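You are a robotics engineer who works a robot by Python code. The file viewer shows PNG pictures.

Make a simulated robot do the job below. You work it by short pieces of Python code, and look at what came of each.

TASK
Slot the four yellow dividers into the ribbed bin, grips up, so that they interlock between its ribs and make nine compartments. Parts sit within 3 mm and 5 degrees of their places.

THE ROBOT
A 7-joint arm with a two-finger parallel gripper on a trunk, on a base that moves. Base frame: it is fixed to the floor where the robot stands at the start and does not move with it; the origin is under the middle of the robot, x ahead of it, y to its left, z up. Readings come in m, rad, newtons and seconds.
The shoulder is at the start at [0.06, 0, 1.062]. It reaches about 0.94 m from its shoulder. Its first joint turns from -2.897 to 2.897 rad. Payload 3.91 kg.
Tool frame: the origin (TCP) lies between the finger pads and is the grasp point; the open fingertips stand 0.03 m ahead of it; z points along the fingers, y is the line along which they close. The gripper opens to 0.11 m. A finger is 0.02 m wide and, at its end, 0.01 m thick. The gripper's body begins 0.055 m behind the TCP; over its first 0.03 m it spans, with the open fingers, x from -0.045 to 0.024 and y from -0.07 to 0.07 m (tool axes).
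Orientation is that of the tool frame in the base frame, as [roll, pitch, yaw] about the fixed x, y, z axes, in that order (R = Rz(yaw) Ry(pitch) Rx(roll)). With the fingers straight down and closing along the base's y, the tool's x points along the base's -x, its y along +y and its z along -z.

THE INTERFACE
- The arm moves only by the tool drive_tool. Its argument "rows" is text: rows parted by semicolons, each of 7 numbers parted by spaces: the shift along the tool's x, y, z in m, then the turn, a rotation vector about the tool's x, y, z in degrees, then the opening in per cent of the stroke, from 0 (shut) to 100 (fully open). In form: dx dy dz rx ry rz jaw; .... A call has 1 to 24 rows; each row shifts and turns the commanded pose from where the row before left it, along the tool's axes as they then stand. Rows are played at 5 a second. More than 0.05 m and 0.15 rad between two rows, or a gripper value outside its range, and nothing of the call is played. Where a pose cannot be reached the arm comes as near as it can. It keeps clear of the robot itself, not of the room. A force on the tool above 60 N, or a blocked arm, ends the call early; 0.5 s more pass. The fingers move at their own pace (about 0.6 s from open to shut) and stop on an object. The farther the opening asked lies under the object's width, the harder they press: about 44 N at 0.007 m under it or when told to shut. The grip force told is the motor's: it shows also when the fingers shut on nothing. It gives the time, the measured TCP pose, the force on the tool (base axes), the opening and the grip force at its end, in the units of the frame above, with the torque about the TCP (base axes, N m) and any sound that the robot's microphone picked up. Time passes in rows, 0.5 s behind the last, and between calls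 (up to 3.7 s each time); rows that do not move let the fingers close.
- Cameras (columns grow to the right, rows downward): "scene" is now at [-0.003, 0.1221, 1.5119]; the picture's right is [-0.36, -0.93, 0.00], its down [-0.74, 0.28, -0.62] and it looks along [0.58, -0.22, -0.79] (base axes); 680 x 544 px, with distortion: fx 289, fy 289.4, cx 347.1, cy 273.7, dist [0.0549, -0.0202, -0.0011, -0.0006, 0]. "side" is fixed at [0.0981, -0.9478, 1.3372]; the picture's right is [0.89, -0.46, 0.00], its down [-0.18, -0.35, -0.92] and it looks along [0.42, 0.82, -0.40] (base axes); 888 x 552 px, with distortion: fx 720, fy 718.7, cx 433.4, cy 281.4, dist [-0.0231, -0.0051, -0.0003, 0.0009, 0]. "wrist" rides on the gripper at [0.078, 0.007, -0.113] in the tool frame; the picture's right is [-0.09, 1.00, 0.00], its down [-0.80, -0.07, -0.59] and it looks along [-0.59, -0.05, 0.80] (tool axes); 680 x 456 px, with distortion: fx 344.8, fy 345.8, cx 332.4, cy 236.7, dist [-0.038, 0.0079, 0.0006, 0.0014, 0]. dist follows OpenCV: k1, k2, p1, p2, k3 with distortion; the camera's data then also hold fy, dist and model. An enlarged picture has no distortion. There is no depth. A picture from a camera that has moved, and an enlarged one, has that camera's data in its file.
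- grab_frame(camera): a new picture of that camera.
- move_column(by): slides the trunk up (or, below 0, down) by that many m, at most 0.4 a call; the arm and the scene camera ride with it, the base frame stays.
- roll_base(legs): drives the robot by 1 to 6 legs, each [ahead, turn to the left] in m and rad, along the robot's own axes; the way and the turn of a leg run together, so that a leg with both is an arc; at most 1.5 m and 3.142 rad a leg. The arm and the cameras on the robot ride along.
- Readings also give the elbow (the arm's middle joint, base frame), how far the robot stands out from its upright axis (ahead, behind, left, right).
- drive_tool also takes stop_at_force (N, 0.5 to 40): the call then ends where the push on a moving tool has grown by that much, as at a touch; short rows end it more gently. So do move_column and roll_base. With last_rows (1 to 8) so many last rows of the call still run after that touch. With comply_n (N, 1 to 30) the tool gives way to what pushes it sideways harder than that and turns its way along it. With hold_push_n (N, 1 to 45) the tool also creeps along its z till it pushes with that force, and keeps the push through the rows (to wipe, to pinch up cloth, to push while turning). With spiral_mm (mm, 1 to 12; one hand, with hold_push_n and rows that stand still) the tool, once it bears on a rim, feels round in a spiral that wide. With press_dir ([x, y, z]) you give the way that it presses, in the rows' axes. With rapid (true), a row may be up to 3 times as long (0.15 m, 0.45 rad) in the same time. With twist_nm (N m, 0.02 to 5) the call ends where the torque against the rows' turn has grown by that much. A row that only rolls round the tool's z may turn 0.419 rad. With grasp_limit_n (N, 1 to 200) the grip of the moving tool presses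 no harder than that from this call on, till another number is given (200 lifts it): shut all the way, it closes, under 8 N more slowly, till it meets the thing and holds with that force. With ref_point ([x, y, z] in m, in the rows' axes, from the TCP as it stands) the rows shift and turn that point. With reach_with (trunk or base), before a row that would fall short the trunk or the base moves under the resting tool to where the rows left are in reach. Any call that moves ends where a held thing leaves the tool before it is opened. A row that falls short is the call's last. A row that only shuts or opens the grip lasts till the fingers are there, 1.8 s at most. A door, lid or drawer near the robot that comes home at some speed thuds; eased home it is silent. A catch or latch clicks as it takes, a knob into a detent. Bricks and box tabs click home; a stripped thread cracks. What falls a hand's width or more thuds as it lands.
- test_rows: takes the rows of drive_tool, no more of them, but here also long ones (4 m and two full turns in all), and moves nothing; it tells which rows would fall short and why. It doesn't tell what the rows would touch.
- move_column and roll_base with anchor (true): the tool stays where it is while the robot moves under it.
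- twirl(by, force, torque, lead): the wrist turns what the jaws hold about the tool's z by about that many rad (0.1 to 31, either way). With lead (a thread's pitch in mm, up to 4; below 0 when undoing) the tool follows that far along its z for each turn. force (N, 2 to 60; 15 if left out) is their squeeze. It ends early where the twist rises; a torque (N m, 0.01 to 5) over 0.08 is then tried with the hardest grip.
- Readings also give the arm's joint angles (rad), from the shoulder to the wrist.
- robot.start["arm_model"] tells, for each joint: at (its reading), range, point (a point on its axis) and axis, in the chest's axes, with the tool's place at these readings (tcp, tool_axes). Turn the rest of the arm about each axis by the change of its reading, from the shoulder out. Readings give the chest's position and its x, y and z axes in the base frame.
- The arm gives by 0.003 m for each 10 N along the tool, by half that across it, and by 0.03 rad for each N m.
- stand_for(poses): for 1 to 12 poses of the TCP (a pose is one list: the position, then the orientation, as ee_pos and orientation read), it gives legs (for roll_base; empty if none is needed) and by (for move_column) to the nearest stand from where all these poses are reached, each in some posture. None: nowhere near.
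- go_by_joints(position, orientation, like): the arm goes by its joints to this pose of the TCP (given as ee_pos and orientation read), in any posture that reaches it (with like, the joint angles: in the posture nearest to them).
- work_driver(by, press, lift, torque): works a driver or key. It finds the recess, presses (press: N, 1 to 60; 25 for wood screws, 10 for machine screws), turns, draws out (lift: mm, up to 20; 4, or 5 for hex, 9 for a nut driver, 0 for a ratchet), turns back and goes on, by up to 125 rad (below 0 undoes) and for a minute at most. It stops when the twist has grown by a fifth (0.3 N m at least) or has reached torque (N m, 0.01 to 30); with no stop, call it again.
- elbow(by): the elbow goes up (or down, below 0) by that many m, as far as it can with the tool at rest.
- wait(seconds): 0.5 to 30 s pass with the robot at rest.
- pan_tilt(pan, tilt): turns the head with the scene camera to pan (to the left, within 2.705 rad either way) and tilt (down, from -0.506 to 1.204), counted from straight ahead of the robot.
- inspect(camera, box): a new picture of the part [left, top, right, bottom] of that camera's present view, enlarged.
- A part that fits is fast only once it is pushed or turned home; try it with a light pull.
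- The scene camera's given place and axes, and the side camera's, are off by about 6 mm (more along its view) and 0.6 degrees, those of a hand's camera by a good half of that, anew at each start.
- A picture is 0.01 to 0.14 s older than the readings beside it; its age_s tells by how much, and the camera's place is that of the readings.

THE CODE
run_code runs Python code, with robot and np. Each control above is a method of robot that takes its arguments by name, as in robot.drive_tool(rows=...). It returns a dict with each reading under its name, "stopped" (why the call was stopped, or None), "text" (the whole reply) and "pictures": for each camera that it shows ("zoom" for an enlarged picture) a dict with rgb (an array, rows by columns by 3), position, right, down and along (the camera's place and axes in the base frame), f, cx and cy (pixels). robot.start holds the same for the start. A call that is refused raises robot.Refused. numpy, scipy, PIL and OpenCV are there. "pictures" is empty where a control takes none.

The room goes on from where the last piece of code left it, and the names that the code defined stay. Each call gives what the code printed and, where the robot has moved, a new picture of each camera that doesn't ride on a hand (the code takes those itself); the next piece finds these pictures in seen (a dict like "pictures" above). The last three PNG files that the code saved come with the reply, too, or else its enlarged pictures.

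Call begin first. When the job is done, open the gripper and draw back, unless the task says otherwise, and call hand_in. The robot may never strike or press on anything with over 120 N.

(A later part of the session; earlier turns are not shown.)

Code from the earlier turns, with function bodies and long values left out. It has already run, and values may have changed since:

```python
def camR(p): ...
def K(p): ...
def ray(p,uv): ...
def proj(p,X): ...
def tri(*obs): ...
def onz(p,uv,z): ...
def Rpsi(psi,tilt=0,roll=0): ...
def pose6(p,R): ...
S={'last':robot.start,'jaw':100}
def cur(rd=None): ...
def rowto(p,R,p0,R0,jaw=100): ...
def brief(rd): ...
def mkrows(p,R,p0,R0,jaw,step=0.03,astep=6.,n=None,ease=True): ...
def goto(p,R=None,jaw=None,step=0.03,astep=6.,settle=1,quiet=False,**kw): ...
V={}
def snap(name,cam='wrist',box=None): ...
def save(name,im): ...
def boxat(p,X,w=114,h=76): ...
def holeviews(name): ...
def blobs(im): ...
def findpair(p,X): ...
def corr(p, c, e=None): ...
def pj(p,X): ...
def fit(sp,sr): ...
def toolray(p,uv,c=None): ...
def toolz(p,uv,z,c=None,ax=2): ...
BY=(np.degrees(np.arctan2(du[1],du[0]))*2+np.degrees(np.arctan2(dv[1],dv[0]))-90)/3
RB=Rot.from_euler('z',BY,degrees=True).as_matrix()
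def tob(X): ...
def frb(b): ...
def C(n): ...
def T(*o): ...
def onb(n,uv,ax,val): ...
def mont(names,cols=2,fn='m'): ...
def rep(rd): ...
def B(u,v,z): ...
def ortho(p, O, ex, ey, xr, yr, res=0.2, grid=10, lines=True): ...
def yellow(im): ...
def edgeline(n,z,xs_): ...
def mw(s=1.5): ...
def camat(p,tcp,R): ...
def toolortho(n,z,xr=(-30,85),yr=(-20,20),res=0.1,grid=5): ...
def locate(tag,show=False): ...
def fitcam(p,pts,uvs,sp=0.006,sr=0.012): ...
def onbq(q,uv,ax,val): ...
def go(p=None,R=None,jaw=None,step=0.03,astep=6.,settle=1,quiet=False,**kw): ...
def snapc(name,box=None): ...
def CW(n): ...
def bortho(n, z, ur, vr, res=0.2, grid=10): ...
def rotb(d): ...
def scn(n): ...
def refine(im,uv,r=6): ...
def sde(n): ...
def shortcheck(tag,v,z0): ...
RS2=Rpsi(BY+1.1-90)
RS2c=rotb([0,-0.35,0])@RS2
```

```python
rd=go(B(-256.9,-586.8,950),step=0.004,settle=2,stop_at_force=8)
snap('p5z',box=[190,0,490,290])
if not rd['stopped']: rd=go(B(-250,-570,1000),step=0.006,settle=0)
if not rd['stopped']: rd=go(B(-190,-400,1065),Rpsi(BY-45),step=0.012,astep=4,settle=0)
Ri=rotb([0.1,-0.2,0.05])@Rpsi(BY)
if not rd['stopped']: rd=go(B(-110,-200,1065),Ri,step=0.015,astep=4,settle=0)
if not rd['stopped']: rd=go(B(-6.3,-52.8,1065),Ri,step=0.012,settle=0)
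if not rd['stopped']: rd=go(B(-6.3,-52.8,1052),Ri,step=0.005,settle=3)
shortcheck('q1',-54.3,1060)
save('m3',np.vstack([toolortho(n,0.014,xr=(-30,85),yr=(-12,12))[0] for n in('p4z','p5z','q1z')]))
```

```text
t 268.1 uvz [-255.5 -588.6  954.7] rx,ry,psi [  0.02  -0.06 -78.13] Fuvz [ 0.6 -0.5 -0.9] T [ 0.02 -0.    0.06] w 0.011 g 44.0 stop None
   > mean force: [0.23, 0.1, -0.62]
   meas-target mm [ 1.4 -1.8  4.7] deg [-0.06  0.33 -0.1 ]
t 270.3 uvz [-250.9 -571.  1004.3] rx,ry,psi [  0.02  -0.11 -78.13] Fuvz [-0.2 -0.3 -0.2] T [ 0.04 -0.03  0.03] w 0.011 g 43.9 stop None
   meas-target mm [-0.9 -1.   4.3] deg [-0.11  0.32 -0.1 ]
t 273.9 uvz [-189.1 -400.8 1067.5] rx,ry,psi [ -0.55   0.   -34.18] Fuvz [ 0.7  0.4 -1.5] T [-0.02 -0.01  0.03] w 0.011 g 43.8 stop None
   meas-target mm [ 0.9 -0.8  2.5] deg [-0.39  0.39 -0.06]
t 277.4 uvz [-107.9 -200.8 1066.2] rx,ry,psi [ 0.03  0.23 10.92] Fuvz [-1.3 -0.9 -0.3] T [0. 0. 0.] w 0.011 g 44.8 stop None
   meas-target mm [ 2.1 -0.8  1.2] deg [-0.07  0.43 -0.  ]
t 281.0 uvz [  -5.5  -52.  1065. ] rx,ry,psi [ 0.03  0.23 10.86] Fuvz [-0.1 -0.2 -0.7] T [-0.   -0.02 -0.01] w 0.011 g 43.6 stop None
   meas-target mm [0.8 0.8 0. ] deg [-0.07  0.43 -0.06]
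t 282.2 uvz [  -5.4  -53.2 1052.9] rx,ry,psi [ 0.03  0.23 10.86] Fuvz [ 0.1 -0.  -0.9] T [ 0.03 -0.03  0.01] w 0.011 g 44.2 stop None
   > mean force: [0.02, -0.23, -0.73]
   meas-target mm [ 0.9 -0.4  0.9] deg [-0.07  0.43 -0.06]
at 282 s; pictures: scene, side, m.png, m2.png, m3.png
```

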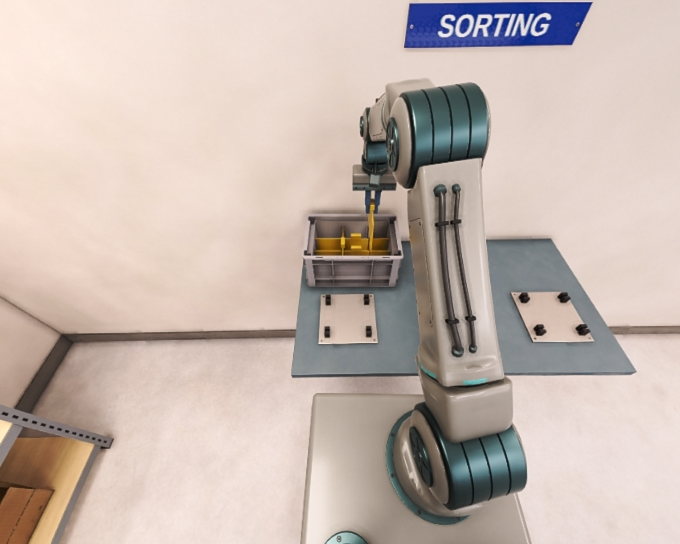

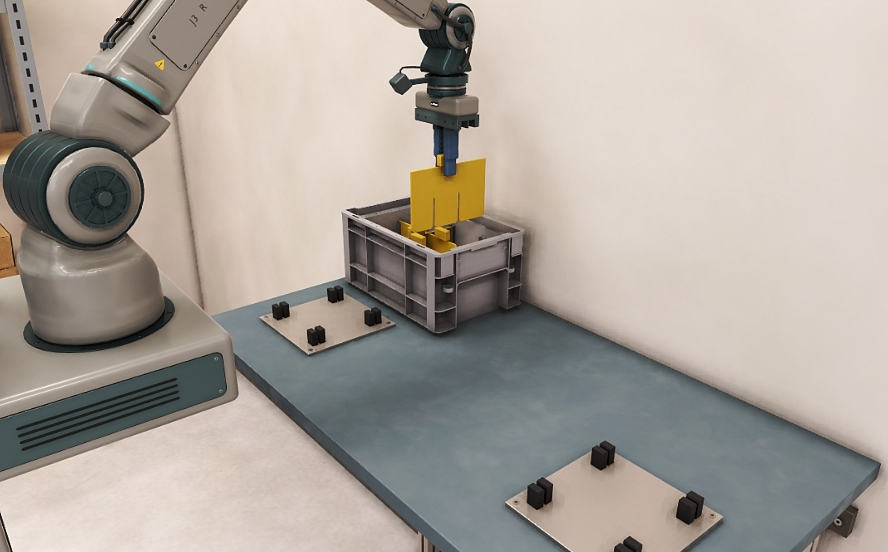

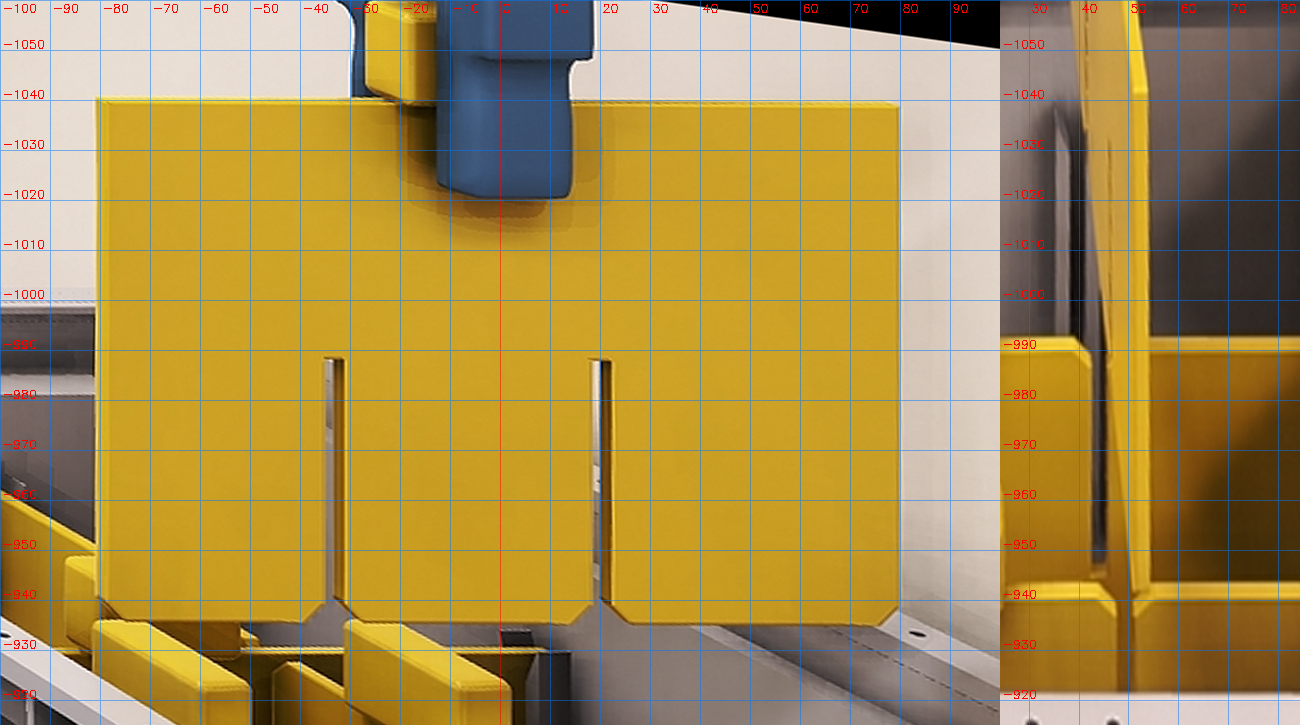

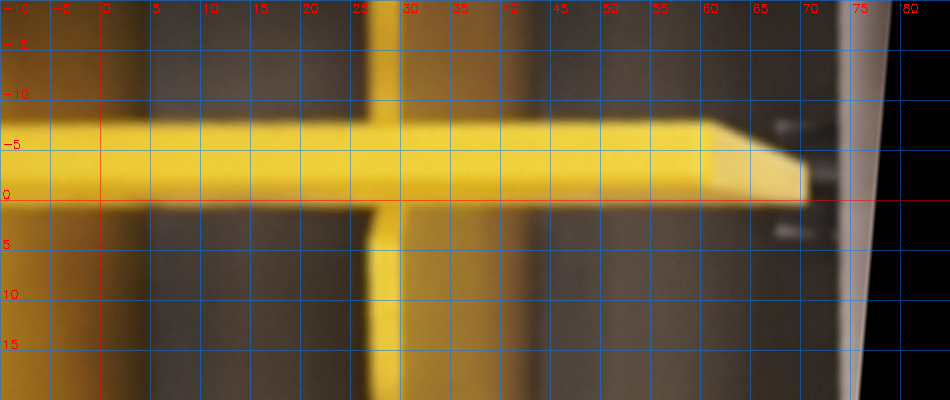

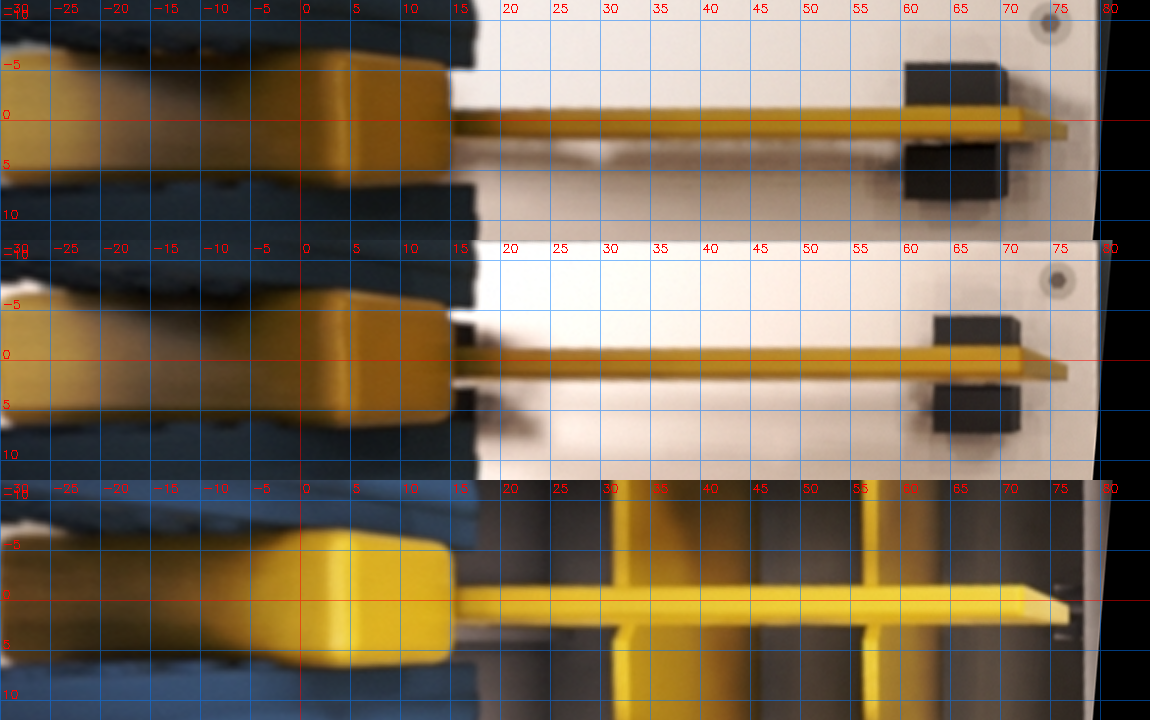

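```python
go(B(-8.0,-54.4,1045),Ri,step=0.005,settle=1,quiet=True)
rd=go(B(-8.0,-54.4,1016),step=0.003,settle=3,stop_at_force=3)
shortcheck('q2',-54.3,1025)
```

```text
t 285.9 uvz [  -7.4  -56.4 1016.9] rx,ry,psi [ 0.03  0.23 10.86] Fuvz [ 0.2  1.4 -0.4] T [0.   0.01 0.  ] w 0.011 g 44.4 stop None
   > mean force: [0.19, -0.2, -0.45]
   meas-target mm [ 0.6 -2.   0.9] deg [-0.07  0.43 -0.06]
at 286 s; pictures: scene, side, m.png, m2.png
```

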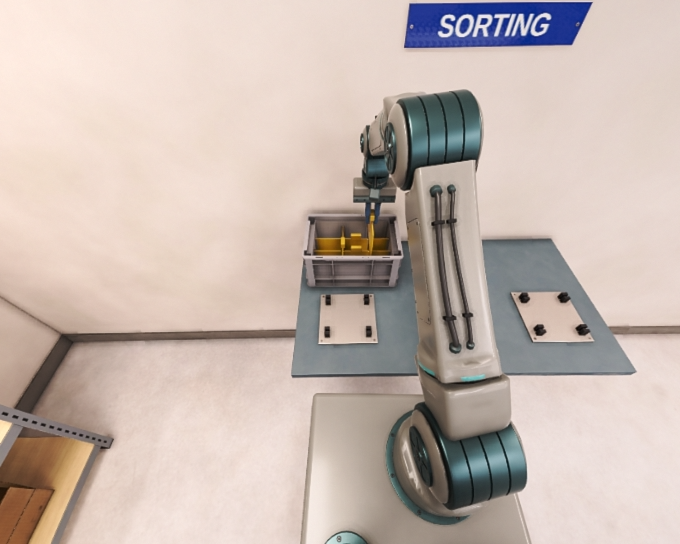

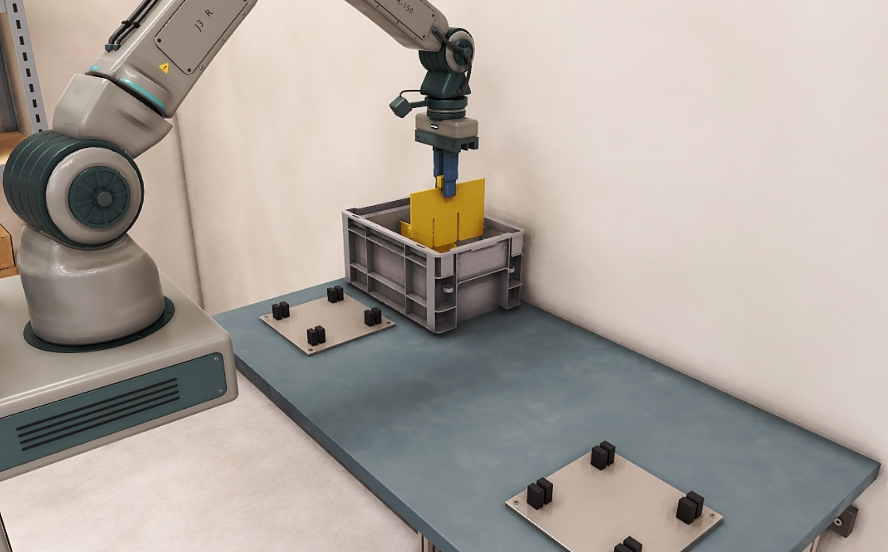

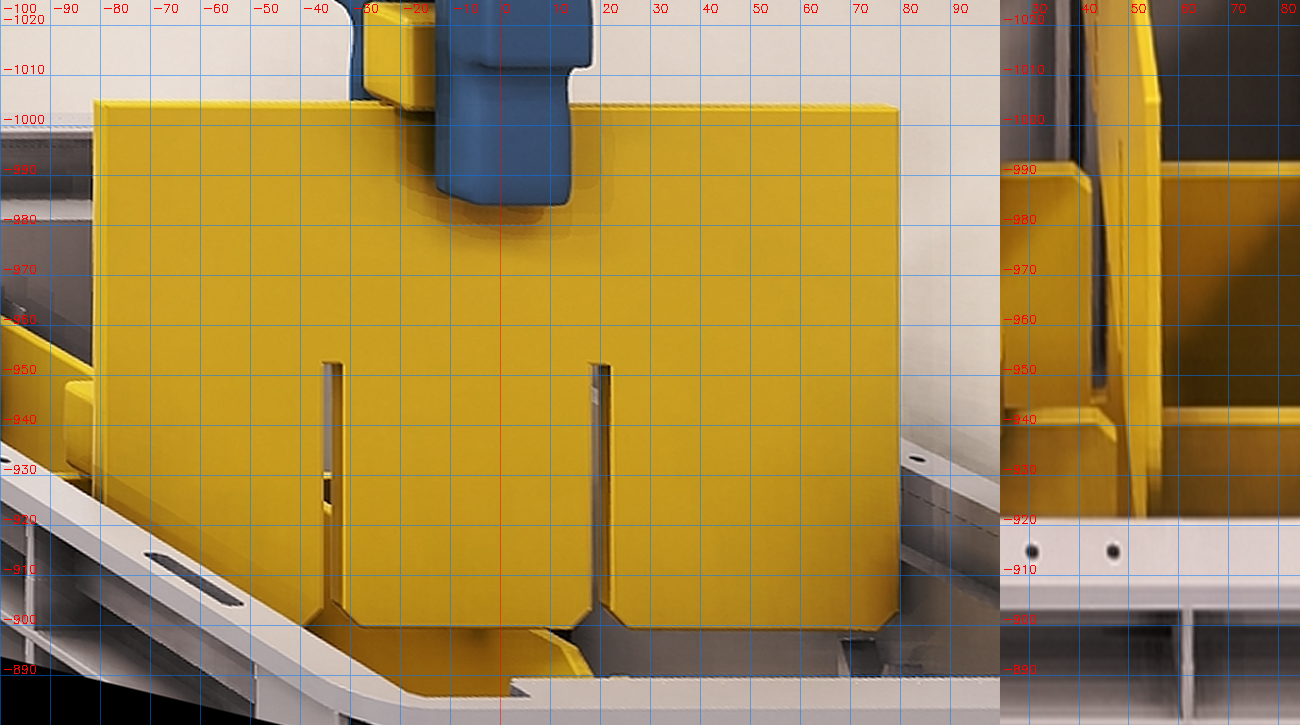

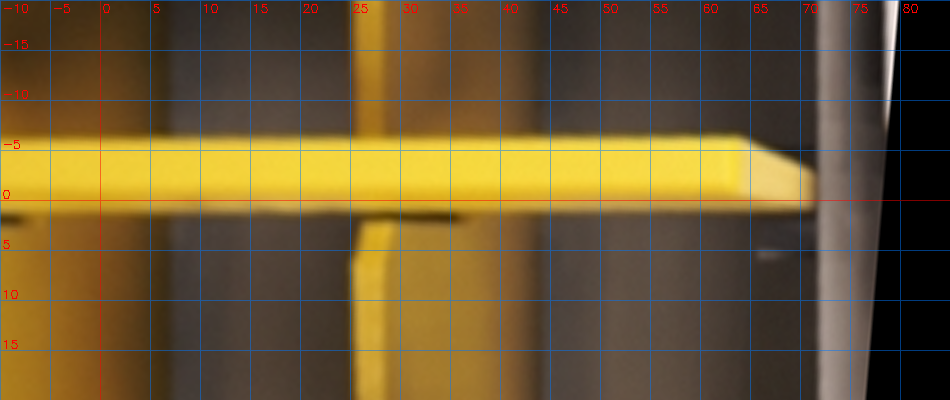

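```python
for z in(992,955,925,910):
    rd=go(B(-8.0,-54.3,z),step=0.003,settle=3,stop_at_force=4)
    if rd['stopped']:break
else:
    rd=go(B(-8.0,-54.3,899),step=0.001,settle=2,stop_at_force=3)
mw(1)
snap('q4z',box=[190,0,490,290]);snap('q4')
save('m',np.vstack([toolortho(n,0.014,xr=(-30,85),yr=(-15,15))[0] for n in ['q1z','q4z']]))
snap('q4s','scene',[295,195,415,291]);mont(['q4','q4s'],fn='m2')
```

```text
t 288.5 uvz [ -8.2 -54.9 994. ] rx,ry,psi [ 0.03  0.23 10.86] Fuvz [ 0.2  1.2 -1.1] T [ 0.01 -0.02 -0.01] w 0.011 g 43.9 stop None
   > mean force: [0.14, 0.03, -0.38]
   meas-target mm [-0.2 -0.6  2. ] deg [-0.07  0.43 -0.06]
t 291.9 uvz [ -7.2 -55.  955.9] rx,ry,psi [ 0.03  0.23 10.86] Fuvz [-1.5 -0.6 -1.2] T [-0.01 -0.01 -0.02] w 0.011 g 43.9 stop None
   > mean force: [0.5, -0.1, -0.19]
   meas-target mm [ 0.8 -0.7  0.9] deg [-0.07  0.43 -0.06]
t 294.7 uvz [ -6.5 -56.7 926.9] rx,ry,psi [ 0.03  0.23 10.86] Fuvz [-0.5  0.1 -0.9] T [-0.01  0.02  0.  ] w 0.011 g 43.8 stop None
   > mean force: [0.14, 0.32, -0.73]
   meas-target mm [ 1.5 -2.4  1.9] deg [-0.07  0.43 -0.06]
t 296.7 uvz [ -7.1 -55.8 912.3] rx,ry,psi [ 0.03  0.23 10.86] Fuvz [-0.1 -0.2 -0.3] T [ 0.02 -0.    0.02] w 0.011 g 44.1 stop None
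   > mean force: [0.38, 0.01, -0.54]
   meas-target mm [ 0.9 -1.5  2.3] deg [-0.07  0.43 -0.06]
t 299.6 uvz [ -6.2 -55.1 904.6] rx,ry,psi [-0.21  0.06 10.81] Fuvz [0.7 0.8 0.3] T [ 0.03 -0.11  0.03] w 0.011 g 44.1 stop stopped in row 12: the force on the tool changed by as much as was asked; the commanded pose now lies on the row's line, as far along as the tool got
   > stopped in row 12: the force on the tool changed by as much as was asked; the commanded pose now lies on the row's line, as far along as the tool got
   meas-target mm [ 1.8 -0.8  5.6] deg [-0.31  0.26 -0.12]
t 300.6 uvz [ -6.3 -55.1 904.7] rx,ry,psi [-0.21  0.06 10.81] Fuvz [-0.3  0.1 -0.3] T [-0.03 -0.12  0.03] w 0.011 g 43.5 stop None
   > mean force: [0.38, 0.26, 0.6]
at 301 s; pictures: scene, side, m.png, m2.png
```

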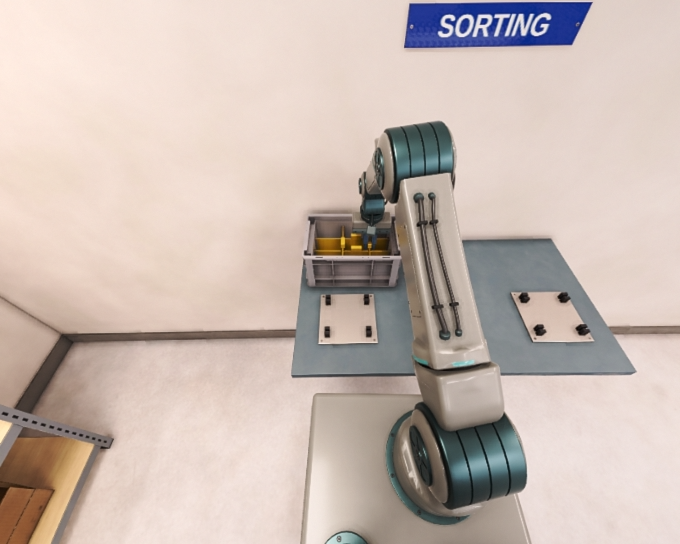

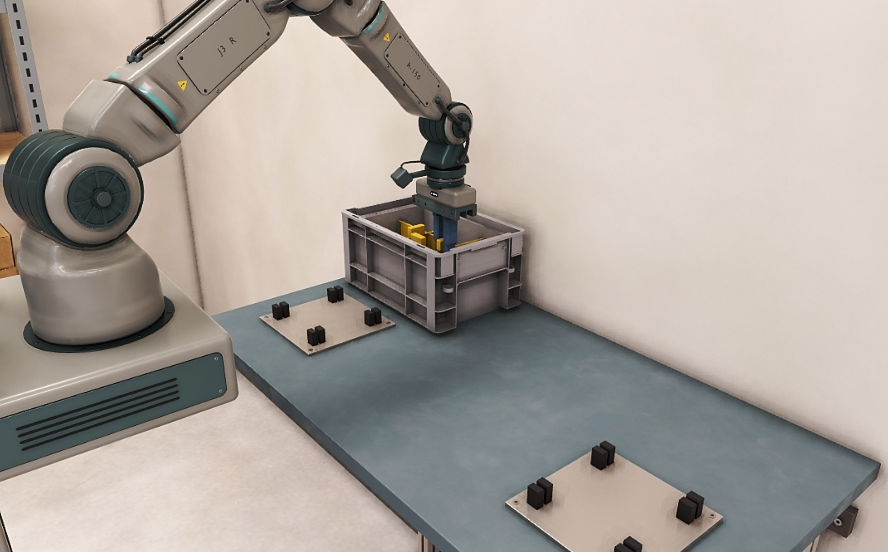

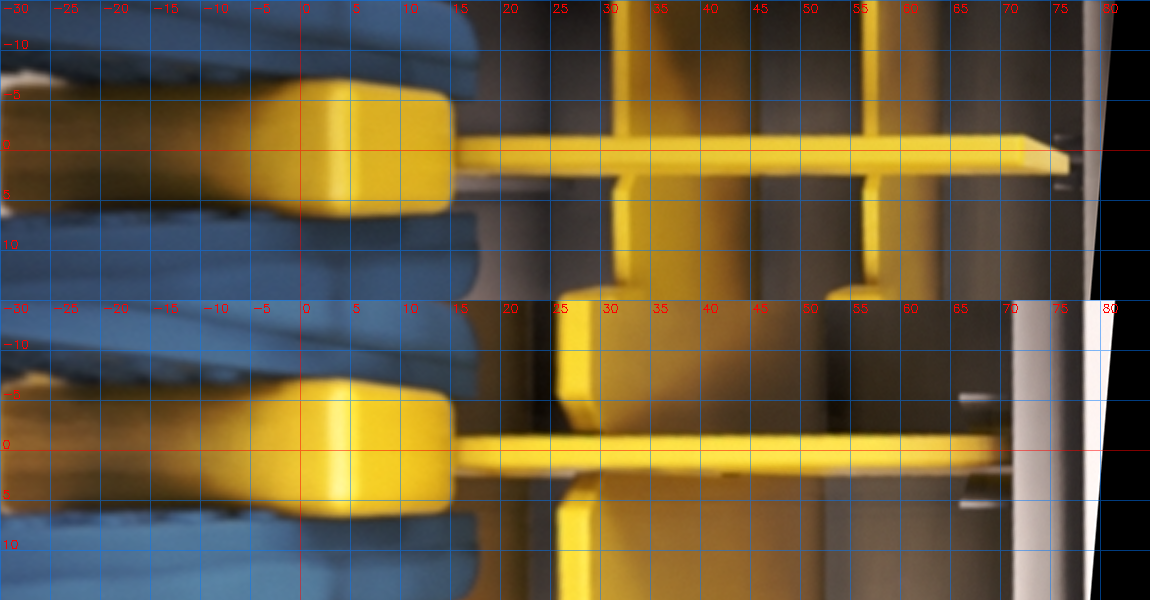

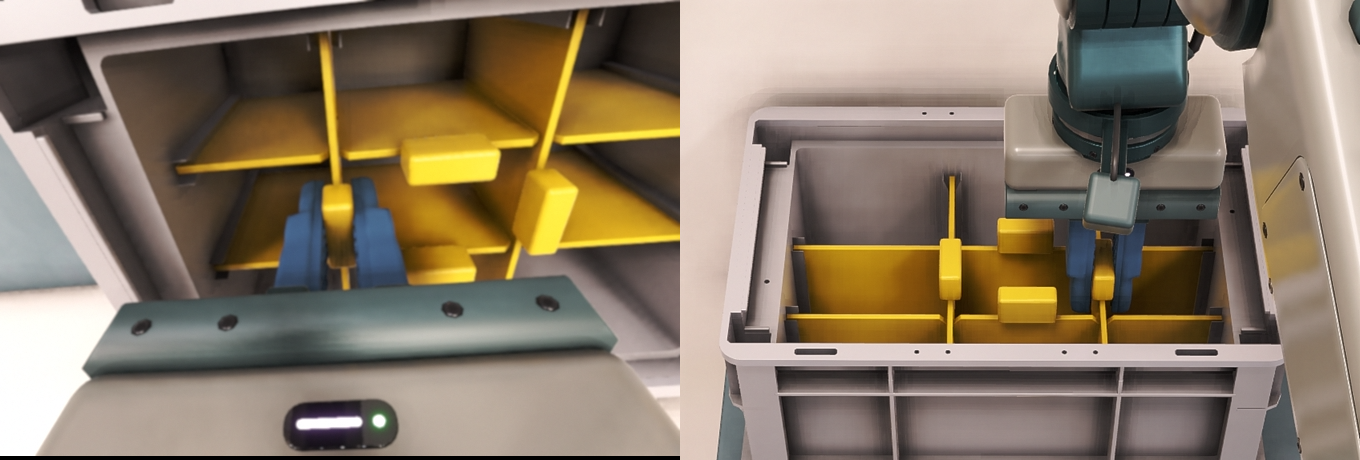

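```python
go(jaw=22,settle=3)
go(B(-8.0,-54.3,965),step=0.005,stop_at_force=5)
go(B(-25,-10,1075),Rpsi(BY),step=0.02,jaw=100,settle=3)
loc=locate('r1');p=snapc('r1z',box=[150,20,550,287])
a=ortho(camat(p,*loc),B(0,0,892),RB[:,1],RB[:,0],(-135,135),(-90,95),0.25,10)[0];R1=camat(p,*loc)
go(B(0,-45,1090),Rpsi(BY+90),settle=3)
loc=locate('r2');p=snapc('r2z',box=[190,0,490,290]);R2=camat(p,*loc)
b=ortho(R2,B(0,0,892),RB[:,1],RB[:,0],(-135,135),(-90,95),0.25,10)[0]
save('m',a);save('m2',b)
```

```text
t 301.8 uvz [ -6.7 -55.2 904.3] rx,ry,psi [-0.21  0.06 10.81] Fuvz [0.7 1.  0.7] T [-0.04 -0.03 -0.01] w 0.0241 g 0.0 stop None
   > mean force: [-0.13, 0.14, 0.1]
   meas-target mm [ 1.3 -0.9 -0.3] deg [-0.31  0.26 -0.12]
t 304.9 uvz [ -7.  -55.6 964.2] rx,ry,psi [-0.21  0.06 10.81] Fuvz [ 0.2 -0.  -0.2] T [0.   0.01 0.  ] w 0.0241 g 0.1 stop None
   meas-target mm [ 1.  -1.3 -0.8] deg [-0.31  0.26 -0.12]
t 306.7 uvz [ -24.7  -11.7 1074.1] rx,ry,psi [-0.21  0.06 10.81] Fuvz [-0.1 -0.8  0.5] T [-0.01  0.    0.  ] w 0.1097 g 0.0 stop None
   > mean force: [-0.51, -0.04, 0.05]
   meas-target mm [ 0.3 -1.7 -0.9] deg [-0.21  0.06 -0.07]
locate n 8 rms 0.22 true-cmd uvz [ 0.26 -0.99 -0.37] deg [-0.01 -0.07 -0.19] => uvz [ -24.7  -11.  1074.6]
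t 310.4 uvz [   0.3  -46.2 1089.6] rx,ry,psi [  0.03   0.34 100.93] Fuvz [ 0.   0.  -0.1] T [ 0.03 -0.03  0.  ] w 0.1097 g 0.0 stop None
   > mean force: [0.05, -0.13, 0.23]
   meas-target mm [ 0.3 -1.2 -0.4] deg [-0.34  0.03  0.06]
locate n 8 rms 0.26 true-cmd uvz [ 0.93  0.48 -0.42] deg [-0.24  0.08  0.09] => uvz [   0.9  -44.5 1089.6]
at 310 s; pictures: scene, side, m.png, m2.png
```

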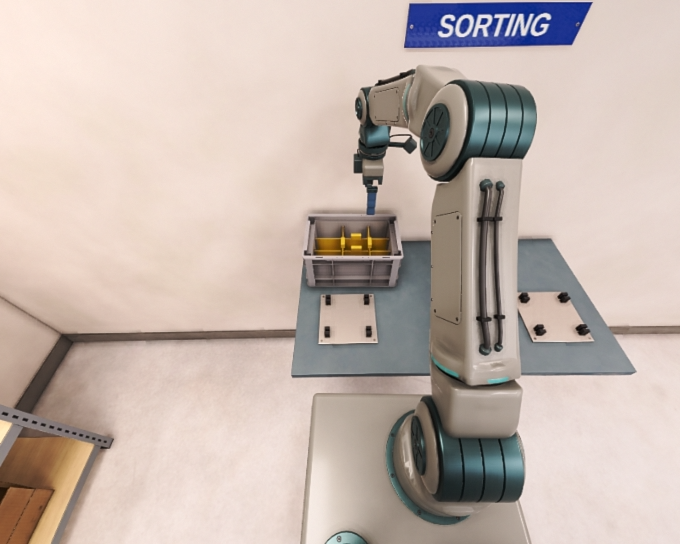

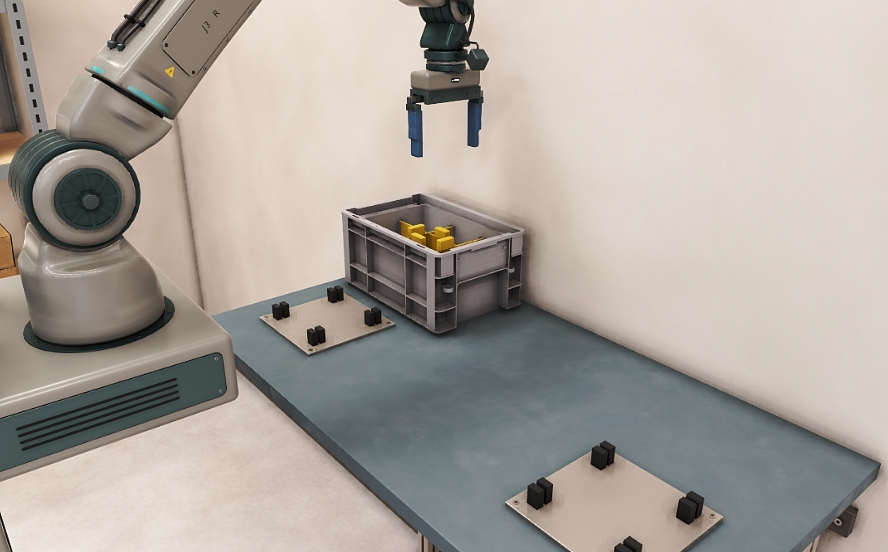

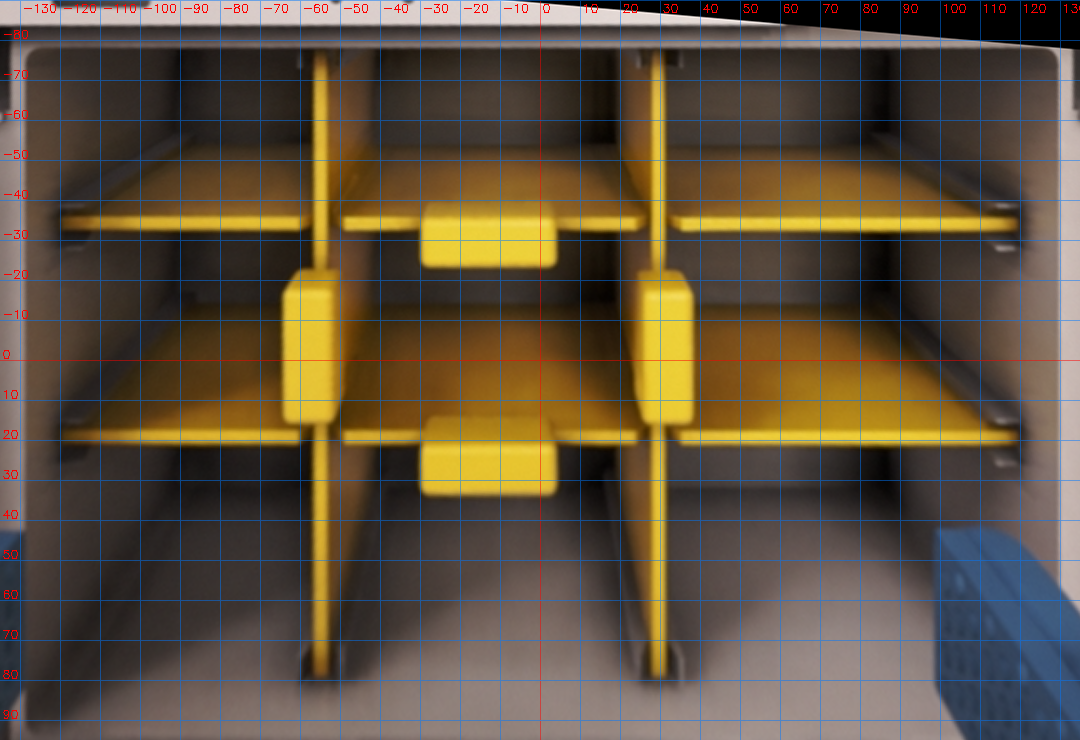

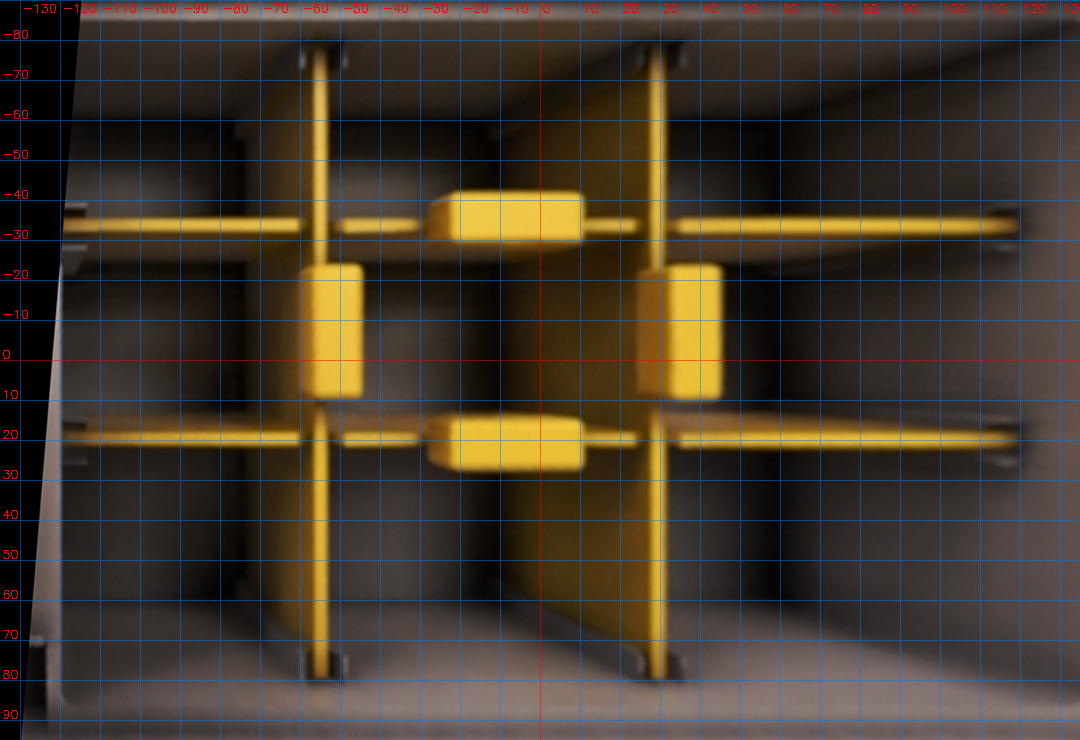

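```python
go(B(-230,-250,1150),Rpsi(BY),jaw=100,settle=2)
mw(2)
snap('z1','scene',[295,195,415,291]);save('m',V['z1']['rgb'])
p=snap('z2','side',[240,170,540,370])
d=np.abs(p['rgb'].astype(int)-V['e_side']['rgb'].astype(int)).clip(0,85).astype(np.uint8)*3
save('m2',np.vstack([p['rgb'],d]))
```

```text
t 314.2 uvz [-229.8 -249.7 1150.1] rx,ry,psi [-0.03  0.4  10.69] Fuvz [-0.2 -1.6 -0.5] T [ 0.02 -0.02 -0.01] w 0.1097 g 0.1 stop None
   > mean force: [0.02, -0.16, 0.1]
   meas-target mm [0.2 0.3 0.1] deg [-0.03  0.4  -0.18]
t 316.2 uvz [-229.6 -249.6 1150.1] rx,ry,psi [-0.03  0.4  10.69] Fuvz [-0.3 -0.3 -1.2] T [-0.   -0.01  0.01] w 0.1097 g 0.1 stop None
   > mean force: [0.03, 0.1, -0.21]
at 316 s; pictures: scene, side, m.png, m2.png
```

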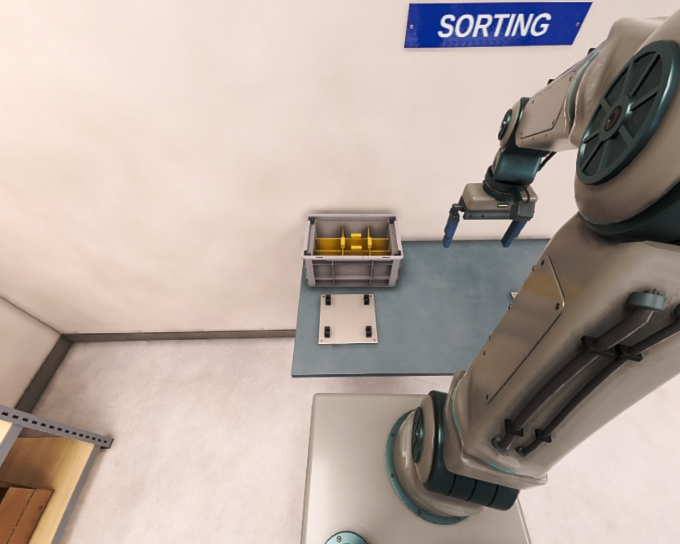

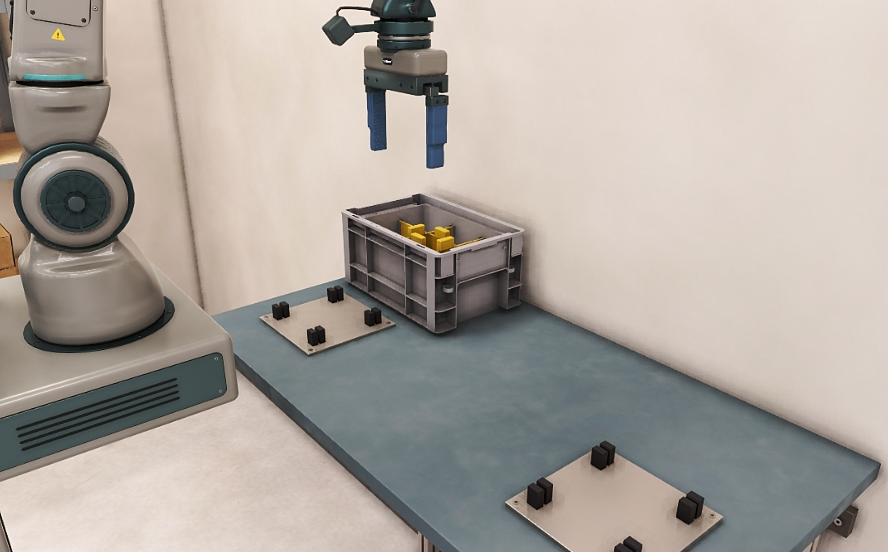

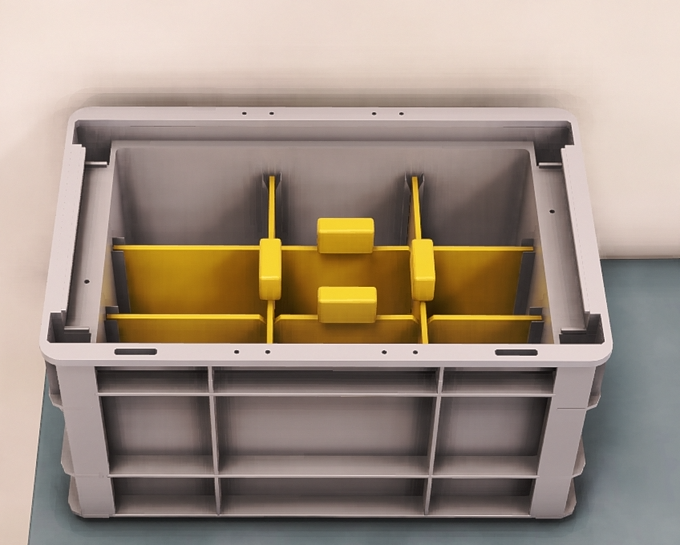

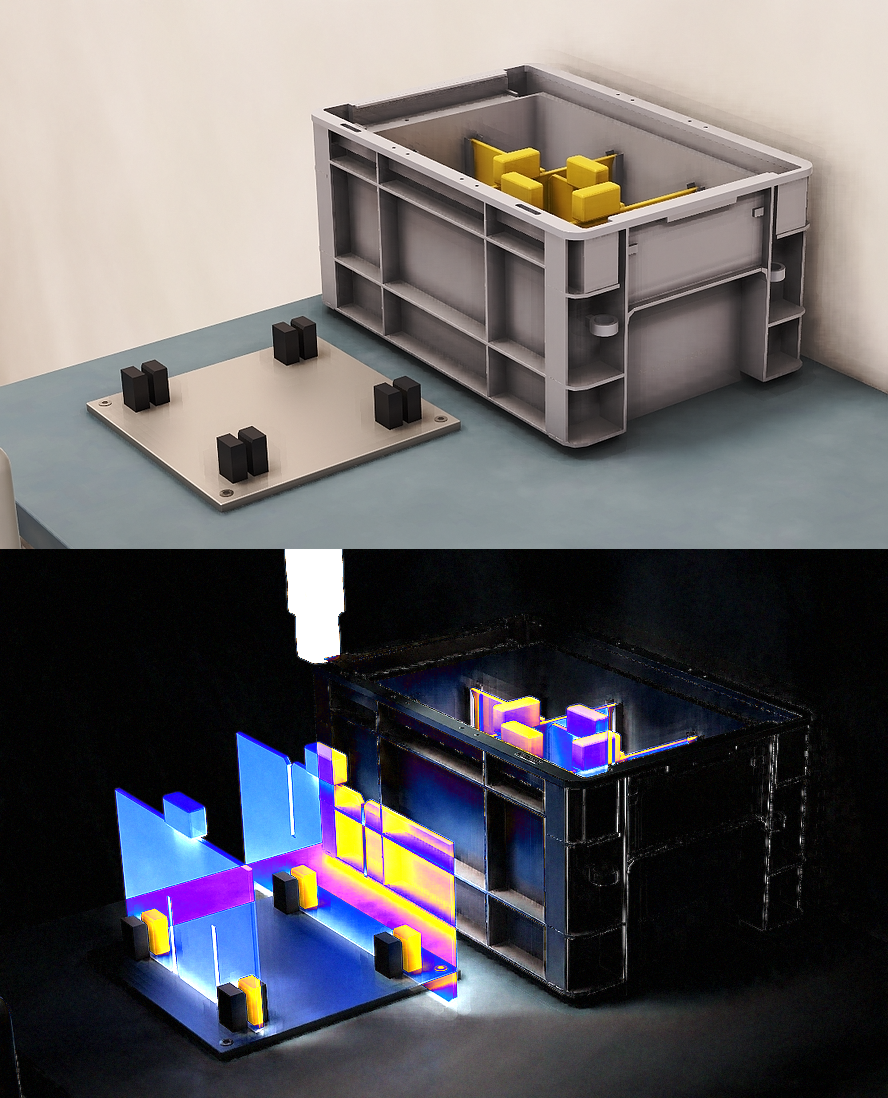

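Request:
hand_in()

```text
Handed in.
```

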